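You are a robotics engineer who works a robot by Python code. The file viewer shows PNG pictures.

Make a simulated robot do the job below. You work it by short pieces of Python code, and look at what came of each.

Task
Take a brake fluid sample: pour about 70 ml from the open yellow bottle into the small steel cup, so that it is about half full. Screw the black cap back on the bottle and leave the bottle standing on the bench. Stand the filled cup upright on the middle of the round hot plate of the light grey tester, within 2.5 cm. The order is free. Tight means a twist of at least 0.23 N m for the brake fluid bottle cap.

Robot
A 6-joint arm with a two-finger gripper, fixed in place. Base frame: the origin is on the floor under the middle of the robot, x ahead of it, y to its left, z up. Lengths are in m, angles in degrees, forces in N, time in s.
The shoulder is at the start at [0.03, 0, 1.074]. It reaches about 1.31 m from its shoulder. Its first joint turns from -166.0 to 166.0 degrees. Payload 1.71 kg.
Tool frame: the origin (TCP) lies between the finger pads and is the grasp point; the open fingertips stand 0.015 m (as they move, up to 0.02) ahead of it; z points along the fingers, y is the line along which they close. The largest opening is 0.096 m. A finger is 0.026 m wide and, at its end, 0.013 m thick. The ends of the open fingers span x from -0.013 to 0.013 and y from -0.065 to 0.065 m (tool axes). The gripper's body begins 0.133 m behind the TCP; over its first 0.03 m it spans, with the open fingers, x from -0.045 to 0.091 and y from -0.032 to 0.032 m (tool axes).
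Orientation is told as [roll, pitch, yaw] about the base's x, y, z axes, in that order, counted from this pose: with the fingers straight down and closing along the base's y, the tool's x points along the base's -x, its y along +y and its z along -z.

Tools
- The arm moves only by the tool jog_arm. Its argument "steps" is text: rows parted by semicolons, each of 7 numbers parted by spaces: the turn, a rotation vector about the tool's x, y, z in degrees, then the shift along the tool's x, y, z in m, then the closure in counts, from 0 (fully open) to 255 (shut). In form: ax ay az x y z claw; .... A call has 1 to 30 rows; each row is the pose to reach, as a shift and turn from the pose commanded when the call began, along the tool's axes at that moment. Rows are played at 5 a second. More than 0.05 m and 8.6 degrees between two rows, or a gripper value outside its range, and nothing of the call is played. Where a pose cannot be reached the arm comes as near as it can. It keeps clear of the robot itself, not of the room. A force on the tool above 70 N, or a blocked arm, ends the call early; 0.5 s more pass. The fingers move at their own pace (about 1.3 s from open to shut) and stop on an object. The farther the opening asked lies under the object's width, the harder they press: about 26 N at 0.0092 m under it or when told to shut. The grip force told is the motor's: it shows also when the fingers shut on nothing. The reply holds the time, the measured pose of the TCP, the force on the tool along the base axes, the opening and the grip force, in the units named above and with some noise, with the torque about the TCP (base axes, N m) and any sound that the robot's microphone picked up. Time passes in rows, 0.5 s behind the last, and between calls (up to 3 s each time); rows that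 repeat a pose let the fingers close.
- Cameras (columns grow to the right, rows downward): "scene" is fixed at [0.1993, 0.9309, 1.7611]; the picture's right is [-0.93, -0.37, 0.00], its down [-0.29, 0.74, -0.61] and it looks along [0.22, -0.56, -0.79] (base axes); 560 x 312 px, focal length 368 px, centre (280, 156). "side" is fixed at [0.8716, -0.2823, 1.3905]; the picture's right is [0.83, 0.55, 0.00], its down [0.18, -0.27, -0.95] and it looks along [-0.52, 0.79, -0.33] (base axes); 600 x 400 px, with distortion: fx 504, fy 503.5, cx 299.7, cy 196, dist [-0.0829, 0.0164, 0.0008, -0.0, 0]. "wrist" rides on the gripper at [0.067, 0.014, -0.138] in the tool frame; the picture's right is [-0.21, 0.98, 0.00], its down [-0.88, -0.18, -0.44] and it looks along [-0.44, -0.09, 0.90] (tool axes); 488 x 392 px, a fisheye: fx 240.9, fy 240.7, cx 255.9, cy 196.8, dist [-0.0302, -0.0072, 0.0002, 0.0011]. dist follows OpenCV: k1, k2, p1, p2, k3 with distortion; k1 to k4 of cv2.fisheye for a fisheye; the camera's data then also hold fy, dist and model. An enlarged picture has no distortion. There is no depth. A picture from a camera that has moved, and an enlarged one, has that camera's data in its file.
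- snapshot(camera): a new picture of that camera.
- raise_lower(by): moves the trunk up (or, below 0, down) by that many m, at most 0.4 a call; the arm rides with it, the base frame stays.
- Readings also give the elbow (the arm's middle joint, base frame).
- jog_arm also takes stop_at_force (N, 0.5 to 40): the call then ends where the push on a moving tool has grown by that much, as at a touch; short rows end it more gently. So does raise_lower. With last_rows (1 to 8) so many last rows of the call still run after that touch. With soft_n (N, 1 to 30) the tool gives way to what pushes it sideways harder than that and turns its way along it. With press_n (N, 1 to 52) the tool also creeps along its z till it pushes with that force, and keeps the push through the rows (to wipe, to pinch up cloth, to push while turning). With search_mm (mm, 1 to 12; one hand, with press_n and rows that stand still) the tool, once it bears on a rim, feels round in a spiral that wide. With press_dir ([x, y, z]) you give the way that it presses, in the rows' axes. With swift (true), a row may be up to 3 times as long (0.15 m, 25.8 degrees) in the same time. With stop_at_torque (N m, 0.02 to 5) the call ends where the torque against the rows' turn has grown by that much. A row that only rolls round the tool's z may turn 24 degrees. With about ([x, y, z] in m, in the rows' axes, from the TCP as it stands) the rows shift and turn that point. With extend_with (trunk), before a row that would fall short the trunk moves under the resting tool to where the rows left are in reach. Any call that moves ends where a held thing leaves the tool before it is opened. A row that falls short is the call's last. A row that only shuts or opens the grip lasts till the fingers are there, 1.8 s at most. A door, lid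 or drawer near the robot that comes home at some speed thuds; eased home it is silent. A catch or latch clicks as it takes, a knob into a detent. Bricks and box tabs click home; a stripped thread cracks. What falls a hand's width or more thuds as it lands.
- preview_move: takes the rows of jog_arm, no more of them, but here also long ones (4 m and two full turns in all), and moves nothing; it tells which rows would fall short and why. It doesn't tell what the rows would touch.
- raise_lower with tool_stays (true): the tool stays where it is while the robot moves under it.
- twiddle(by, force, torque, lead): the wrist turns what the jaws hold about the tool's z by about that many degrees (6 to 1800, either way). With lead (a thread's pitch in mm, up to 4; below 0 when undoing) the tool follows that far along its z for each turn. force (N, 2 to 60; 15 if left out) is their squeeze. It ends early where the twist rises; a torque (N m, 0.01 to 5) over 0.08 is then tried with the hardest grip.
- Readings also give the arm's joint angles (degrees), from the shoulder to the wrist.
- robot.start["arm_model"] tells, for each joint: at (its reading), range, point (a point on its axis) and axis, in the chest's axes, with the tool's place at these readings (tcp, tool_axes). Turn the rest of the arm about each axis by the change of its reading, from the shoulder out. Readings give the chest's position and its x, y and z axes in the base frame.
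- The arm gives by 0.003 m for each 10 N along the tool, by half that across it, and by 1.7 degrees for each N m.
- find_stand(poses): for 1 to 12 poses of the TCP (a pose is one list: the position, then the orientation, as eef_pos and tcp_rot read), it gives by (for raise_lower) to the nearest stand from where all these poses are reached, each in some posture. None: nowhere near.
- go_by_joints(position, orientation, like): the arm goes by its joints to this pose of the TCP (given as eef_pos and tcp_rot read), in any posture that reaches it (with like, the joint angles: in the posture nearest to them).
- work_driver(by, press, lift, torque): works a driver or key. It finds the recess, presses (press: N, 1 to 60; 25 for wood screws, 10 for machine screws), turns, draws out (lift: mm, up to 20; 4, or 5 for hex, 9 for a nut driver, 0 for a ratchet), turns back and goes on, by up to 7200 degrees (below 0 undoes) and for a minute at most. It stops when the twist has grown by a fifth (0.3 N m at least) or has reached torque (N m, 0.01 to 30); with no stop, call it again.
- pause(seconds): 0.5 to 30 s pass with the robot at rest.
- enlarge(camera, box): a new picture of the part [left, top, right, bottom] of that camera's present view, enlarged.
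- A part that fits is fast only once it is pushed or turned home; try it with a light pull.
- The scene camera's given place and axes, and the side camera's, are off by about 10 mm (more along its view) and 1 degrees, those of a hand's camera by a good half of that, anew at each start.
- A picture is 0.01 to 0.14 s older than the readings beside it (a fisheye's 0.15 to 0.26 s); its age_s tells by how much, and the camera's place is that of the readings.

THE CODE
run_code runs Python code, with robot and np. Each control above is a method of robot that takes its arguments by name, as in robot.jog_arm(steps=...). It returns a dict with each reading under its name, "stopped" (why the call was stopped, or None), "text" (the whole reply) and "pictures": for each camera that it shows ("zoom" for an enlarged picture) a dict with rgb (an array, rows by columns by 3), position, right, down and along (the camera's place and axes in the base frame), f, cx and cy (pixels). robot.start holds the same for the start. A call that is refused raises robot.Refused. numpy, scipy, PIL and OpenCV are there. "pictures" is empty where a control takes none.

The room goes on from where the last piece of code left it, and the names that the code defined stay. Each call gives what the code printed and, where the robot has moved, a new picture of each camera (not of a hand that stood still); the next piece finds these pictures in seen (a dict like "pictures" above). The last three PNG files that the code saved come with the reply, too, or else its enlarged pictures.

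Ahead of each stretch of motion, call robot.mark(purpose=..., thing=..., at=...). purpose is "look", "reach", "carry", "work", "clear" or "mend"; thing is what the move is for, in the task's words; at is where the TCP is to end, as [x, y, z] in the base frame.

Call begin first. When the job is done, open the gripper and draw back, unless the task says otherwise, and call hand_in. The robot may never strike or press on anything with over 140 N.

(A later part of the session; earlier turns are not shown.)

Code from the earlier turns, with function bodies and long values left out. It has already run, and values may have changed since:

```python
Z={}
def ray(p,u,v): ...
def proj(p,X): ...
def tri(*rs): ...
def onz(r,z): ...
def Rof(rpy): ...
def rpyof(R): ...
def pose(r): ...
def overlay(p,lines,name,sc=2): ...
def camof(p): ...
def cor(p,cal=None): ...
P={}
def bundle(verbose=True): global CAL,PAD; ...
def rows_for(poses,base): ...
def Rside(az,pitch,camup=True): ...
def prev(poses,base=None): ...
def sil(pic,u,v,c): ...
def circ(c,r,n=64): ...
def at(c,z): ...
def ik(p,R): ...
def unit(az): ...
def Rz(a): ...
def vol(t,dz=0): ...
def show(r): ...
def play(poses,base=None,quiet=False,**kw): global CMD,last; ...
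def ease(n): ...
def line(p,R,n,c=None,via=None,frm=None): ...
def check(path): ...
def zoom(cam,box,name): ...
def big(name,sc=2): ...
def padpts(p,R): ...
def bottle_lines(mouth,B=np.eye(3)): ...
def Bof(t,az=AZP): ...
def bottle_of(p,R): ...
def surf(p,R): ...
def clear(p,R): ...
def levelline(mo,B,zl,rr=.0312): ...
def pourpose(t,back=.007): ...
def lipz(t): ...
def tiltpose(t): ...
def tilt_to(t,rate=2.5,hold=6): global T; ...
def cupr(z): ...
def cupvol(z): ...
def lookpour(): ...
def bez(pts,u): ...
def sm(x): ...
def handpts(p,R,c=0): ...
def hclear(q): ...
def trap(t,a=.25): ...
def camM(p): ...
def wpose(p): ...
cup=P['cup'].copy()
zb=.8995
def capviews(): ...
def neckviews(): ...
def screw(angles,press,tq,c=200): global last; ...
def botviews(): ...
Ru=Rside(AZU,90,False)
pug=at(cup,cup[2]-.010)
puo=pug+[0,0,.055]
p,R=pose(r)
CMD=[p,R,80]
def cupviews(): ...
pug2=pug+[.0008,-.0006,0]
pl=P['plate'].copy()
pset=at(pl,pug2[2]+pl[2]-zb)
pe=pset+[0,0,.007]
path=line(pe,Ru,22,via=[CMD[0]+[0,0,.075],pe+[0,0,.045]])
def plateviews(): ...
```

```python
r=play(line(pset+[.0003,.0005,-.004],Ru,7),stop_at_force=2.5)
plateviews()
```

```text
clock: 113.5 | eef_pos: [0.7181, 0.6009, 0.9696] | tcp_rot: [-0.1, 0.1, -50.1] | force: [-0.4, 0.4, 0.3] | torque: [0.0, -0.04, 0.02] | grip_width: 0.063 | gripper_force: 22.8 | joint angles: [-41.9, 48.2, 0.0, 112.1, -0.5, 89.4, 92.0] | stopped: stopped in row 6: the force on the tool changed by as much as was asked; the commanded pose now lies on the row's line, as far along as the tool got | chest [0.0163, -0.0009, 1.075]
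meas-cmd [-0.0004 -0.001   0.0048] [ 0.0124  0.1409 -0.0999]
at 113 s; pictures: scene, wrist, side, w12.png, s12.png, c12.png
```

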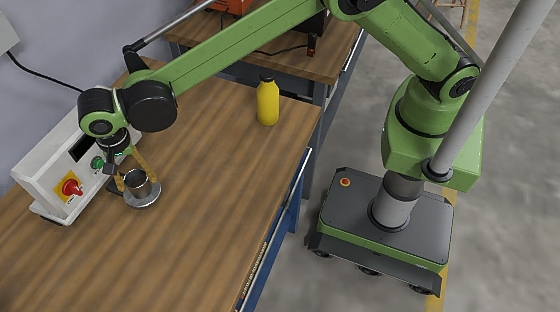

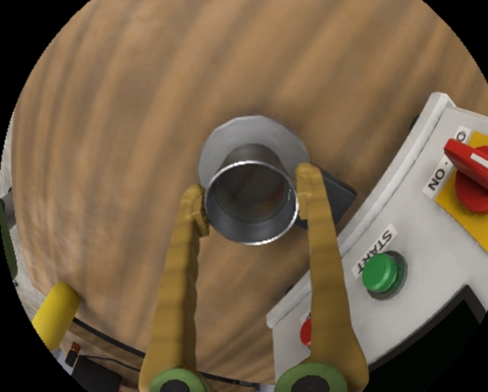

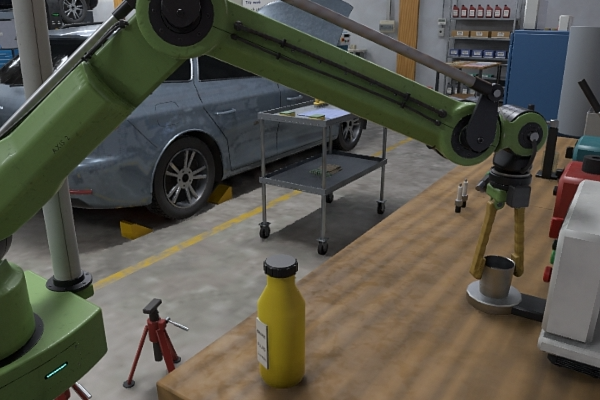

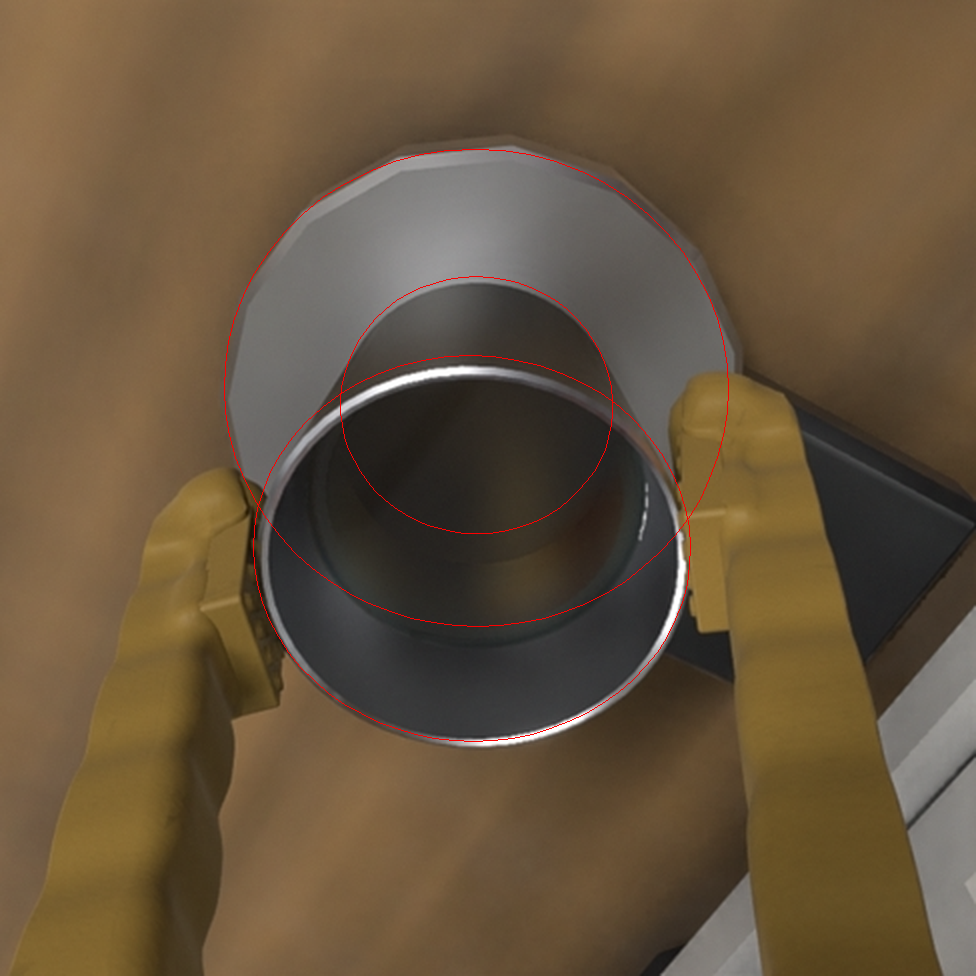

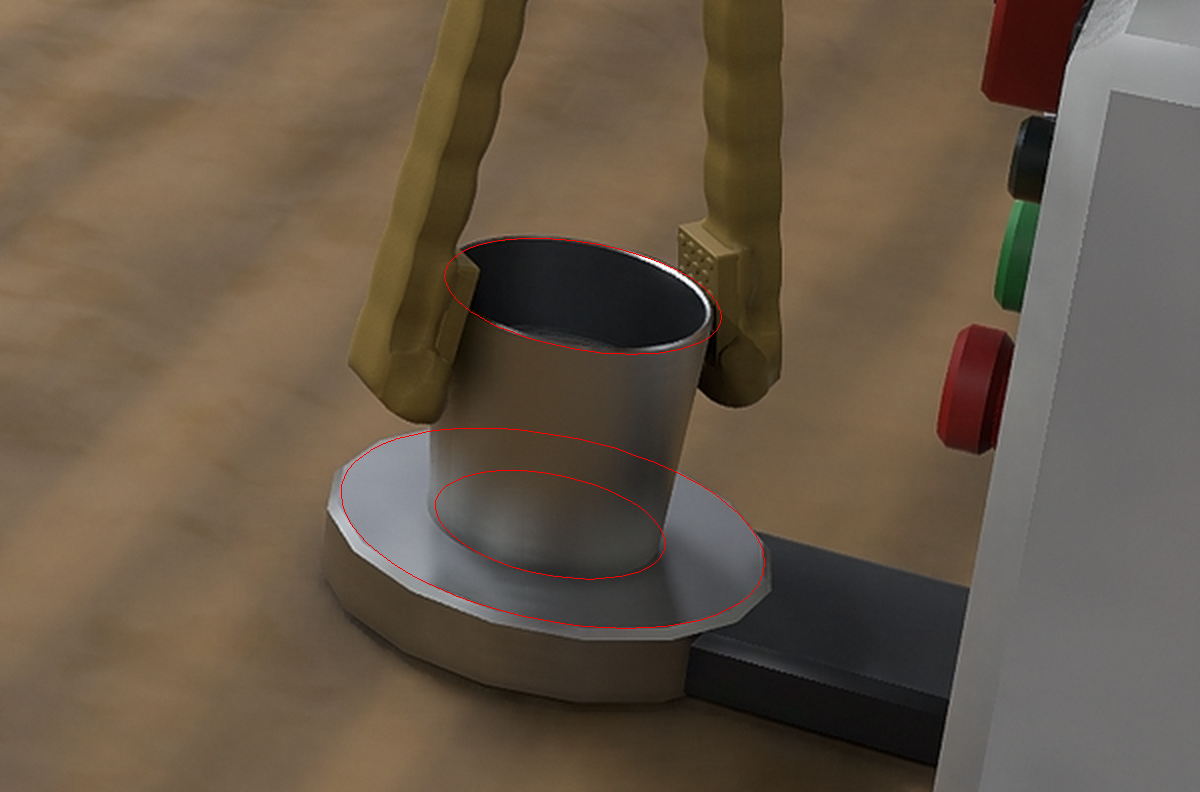

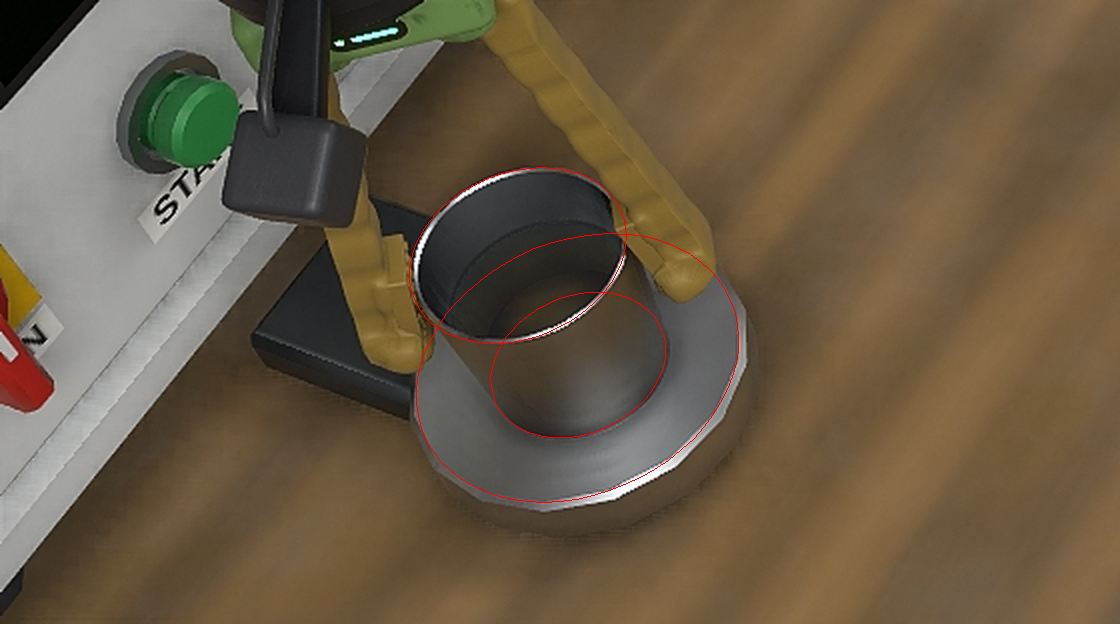

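```python
p,R=pose(r);CMD=[p,Ru,145]
pf=p+[-.11,-.04,.15]
path=[(p,Ru,0)]+line(pf,Ru,13,via=[p+[0,0,.07],p+[0,0,.13]],frm=[p,Ru,0])
if check(path):
    robot.mark(purpose='clear',thing='small steel cup',at=pf.tolist())
    r=play(path)
zoom('side',[440,225,560,325],'s12');overlay(cor(Z['s12']),[circ(pl,.047),circ(pl,.0255),circ(pl+[0,0,.06],.03)],'s12')
zoom('side',[220,215,440,395],'s13');big('s13')
zoom('scene',[20,60,320,290],'c13');big('c13')
```

```text
max step 0.023673465889650306 5.6170009212346945e-15
[-44.  32.   0. 103.  -0.  90.  91.] [-41.  50.   0. 112.   0.  90.  94.]
every row is in reach
clock: 117.4 | eef_pos: [0.6086, 0.5621, 1.1211] | tcp_rot: [-0.1, 0.1, -50.0] | force: [-0.3, 0.5, -0.3] | torque: [-0.02, 0.03, -0.01] | grip_width: 0.0961 | gripper_force: 0.0 | joint angles: [-45.2, 29.8, 0.0, 105.8, -0.6, 89.4, 95.3] | stopped: None | chest [0.0165, -0.0009, 1.075]
meas-cmd [0.0005 0.0012 0.0015] [0.0123 0.1409 0.0001]
at 117 s; pictures: scene, wrist, side, s12.png, s13.png, c13.png
```

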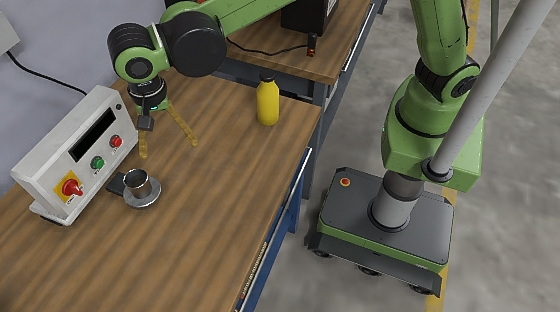

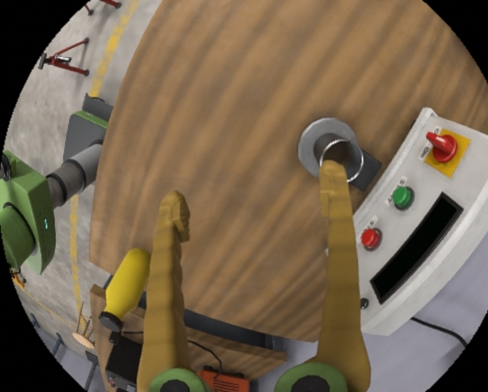

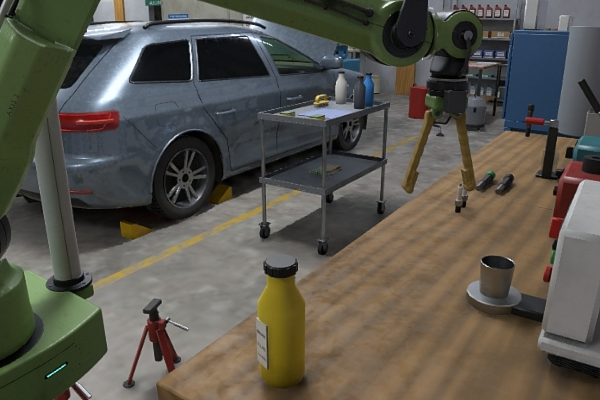

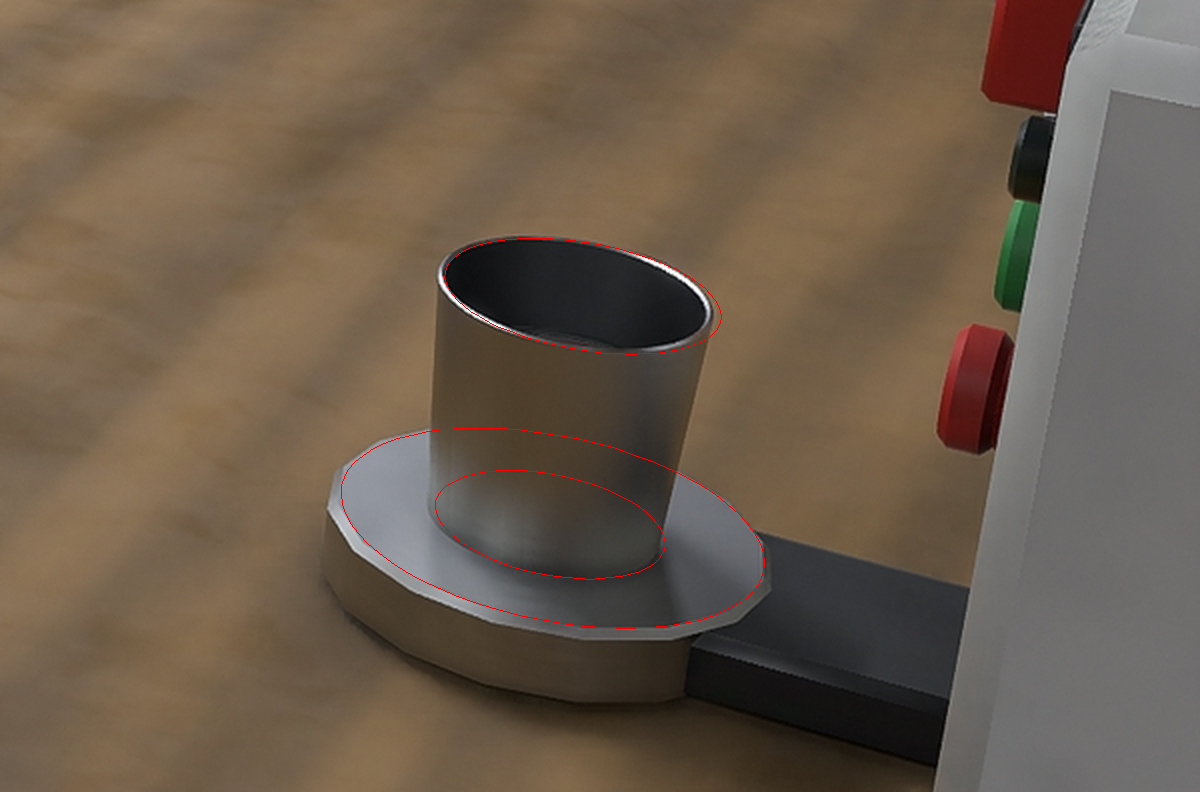

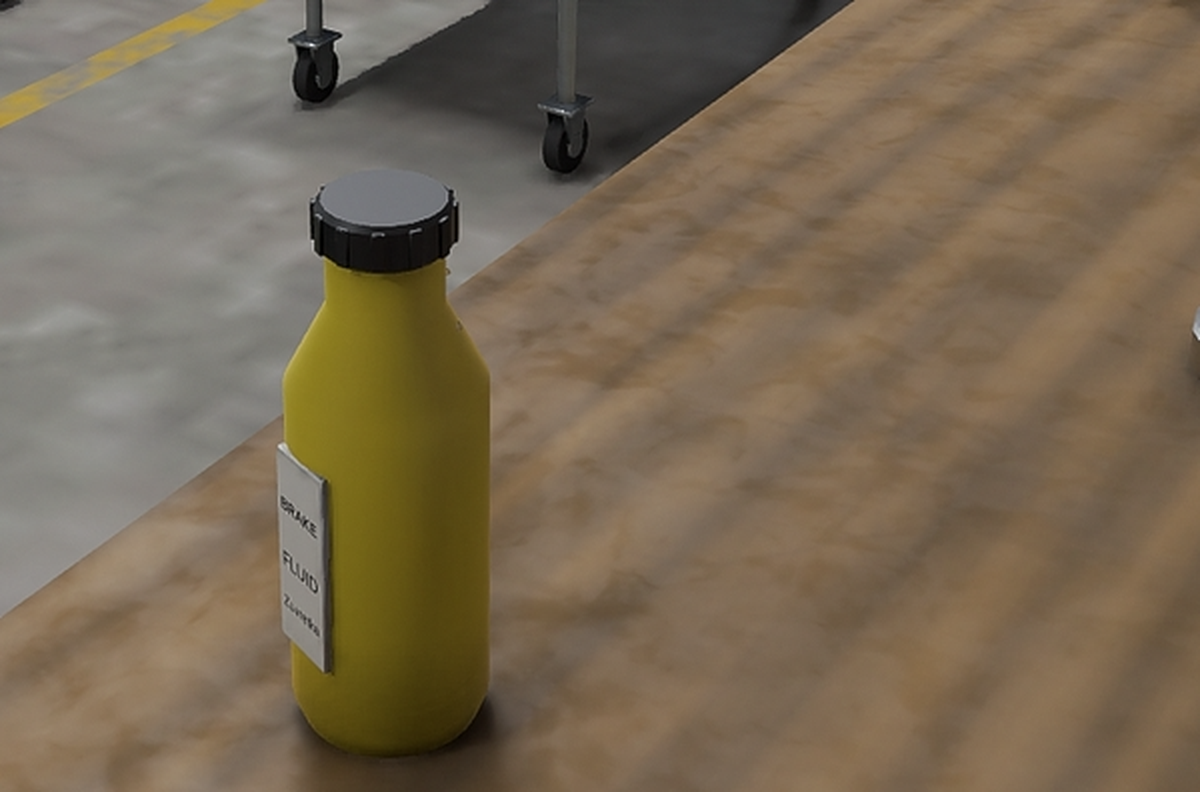

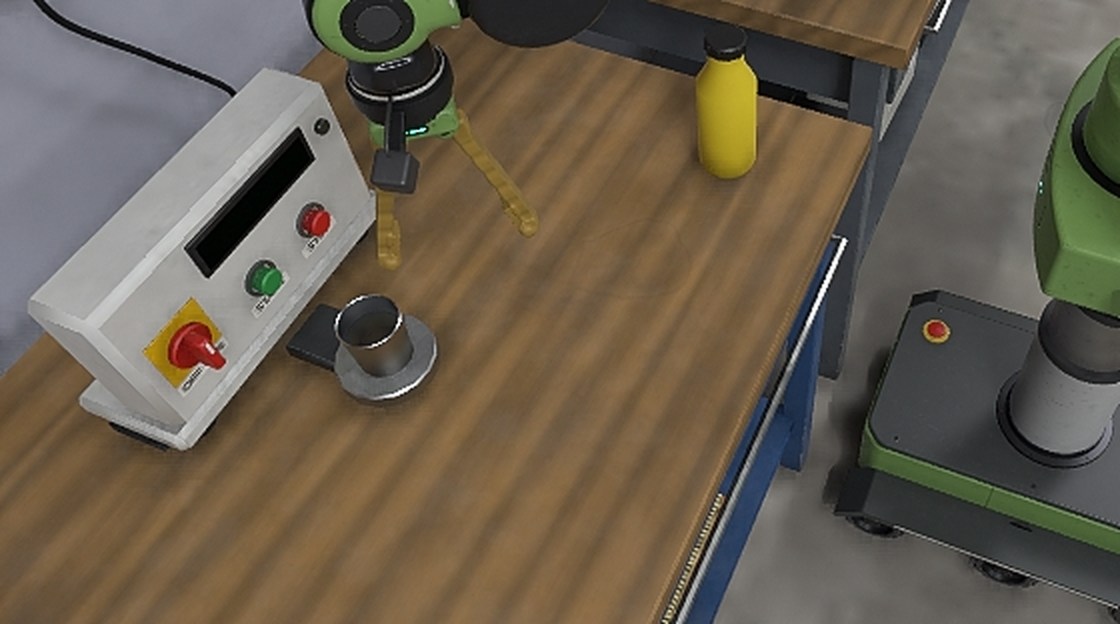

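Request:
hand_in()

```text
Handed in.
```

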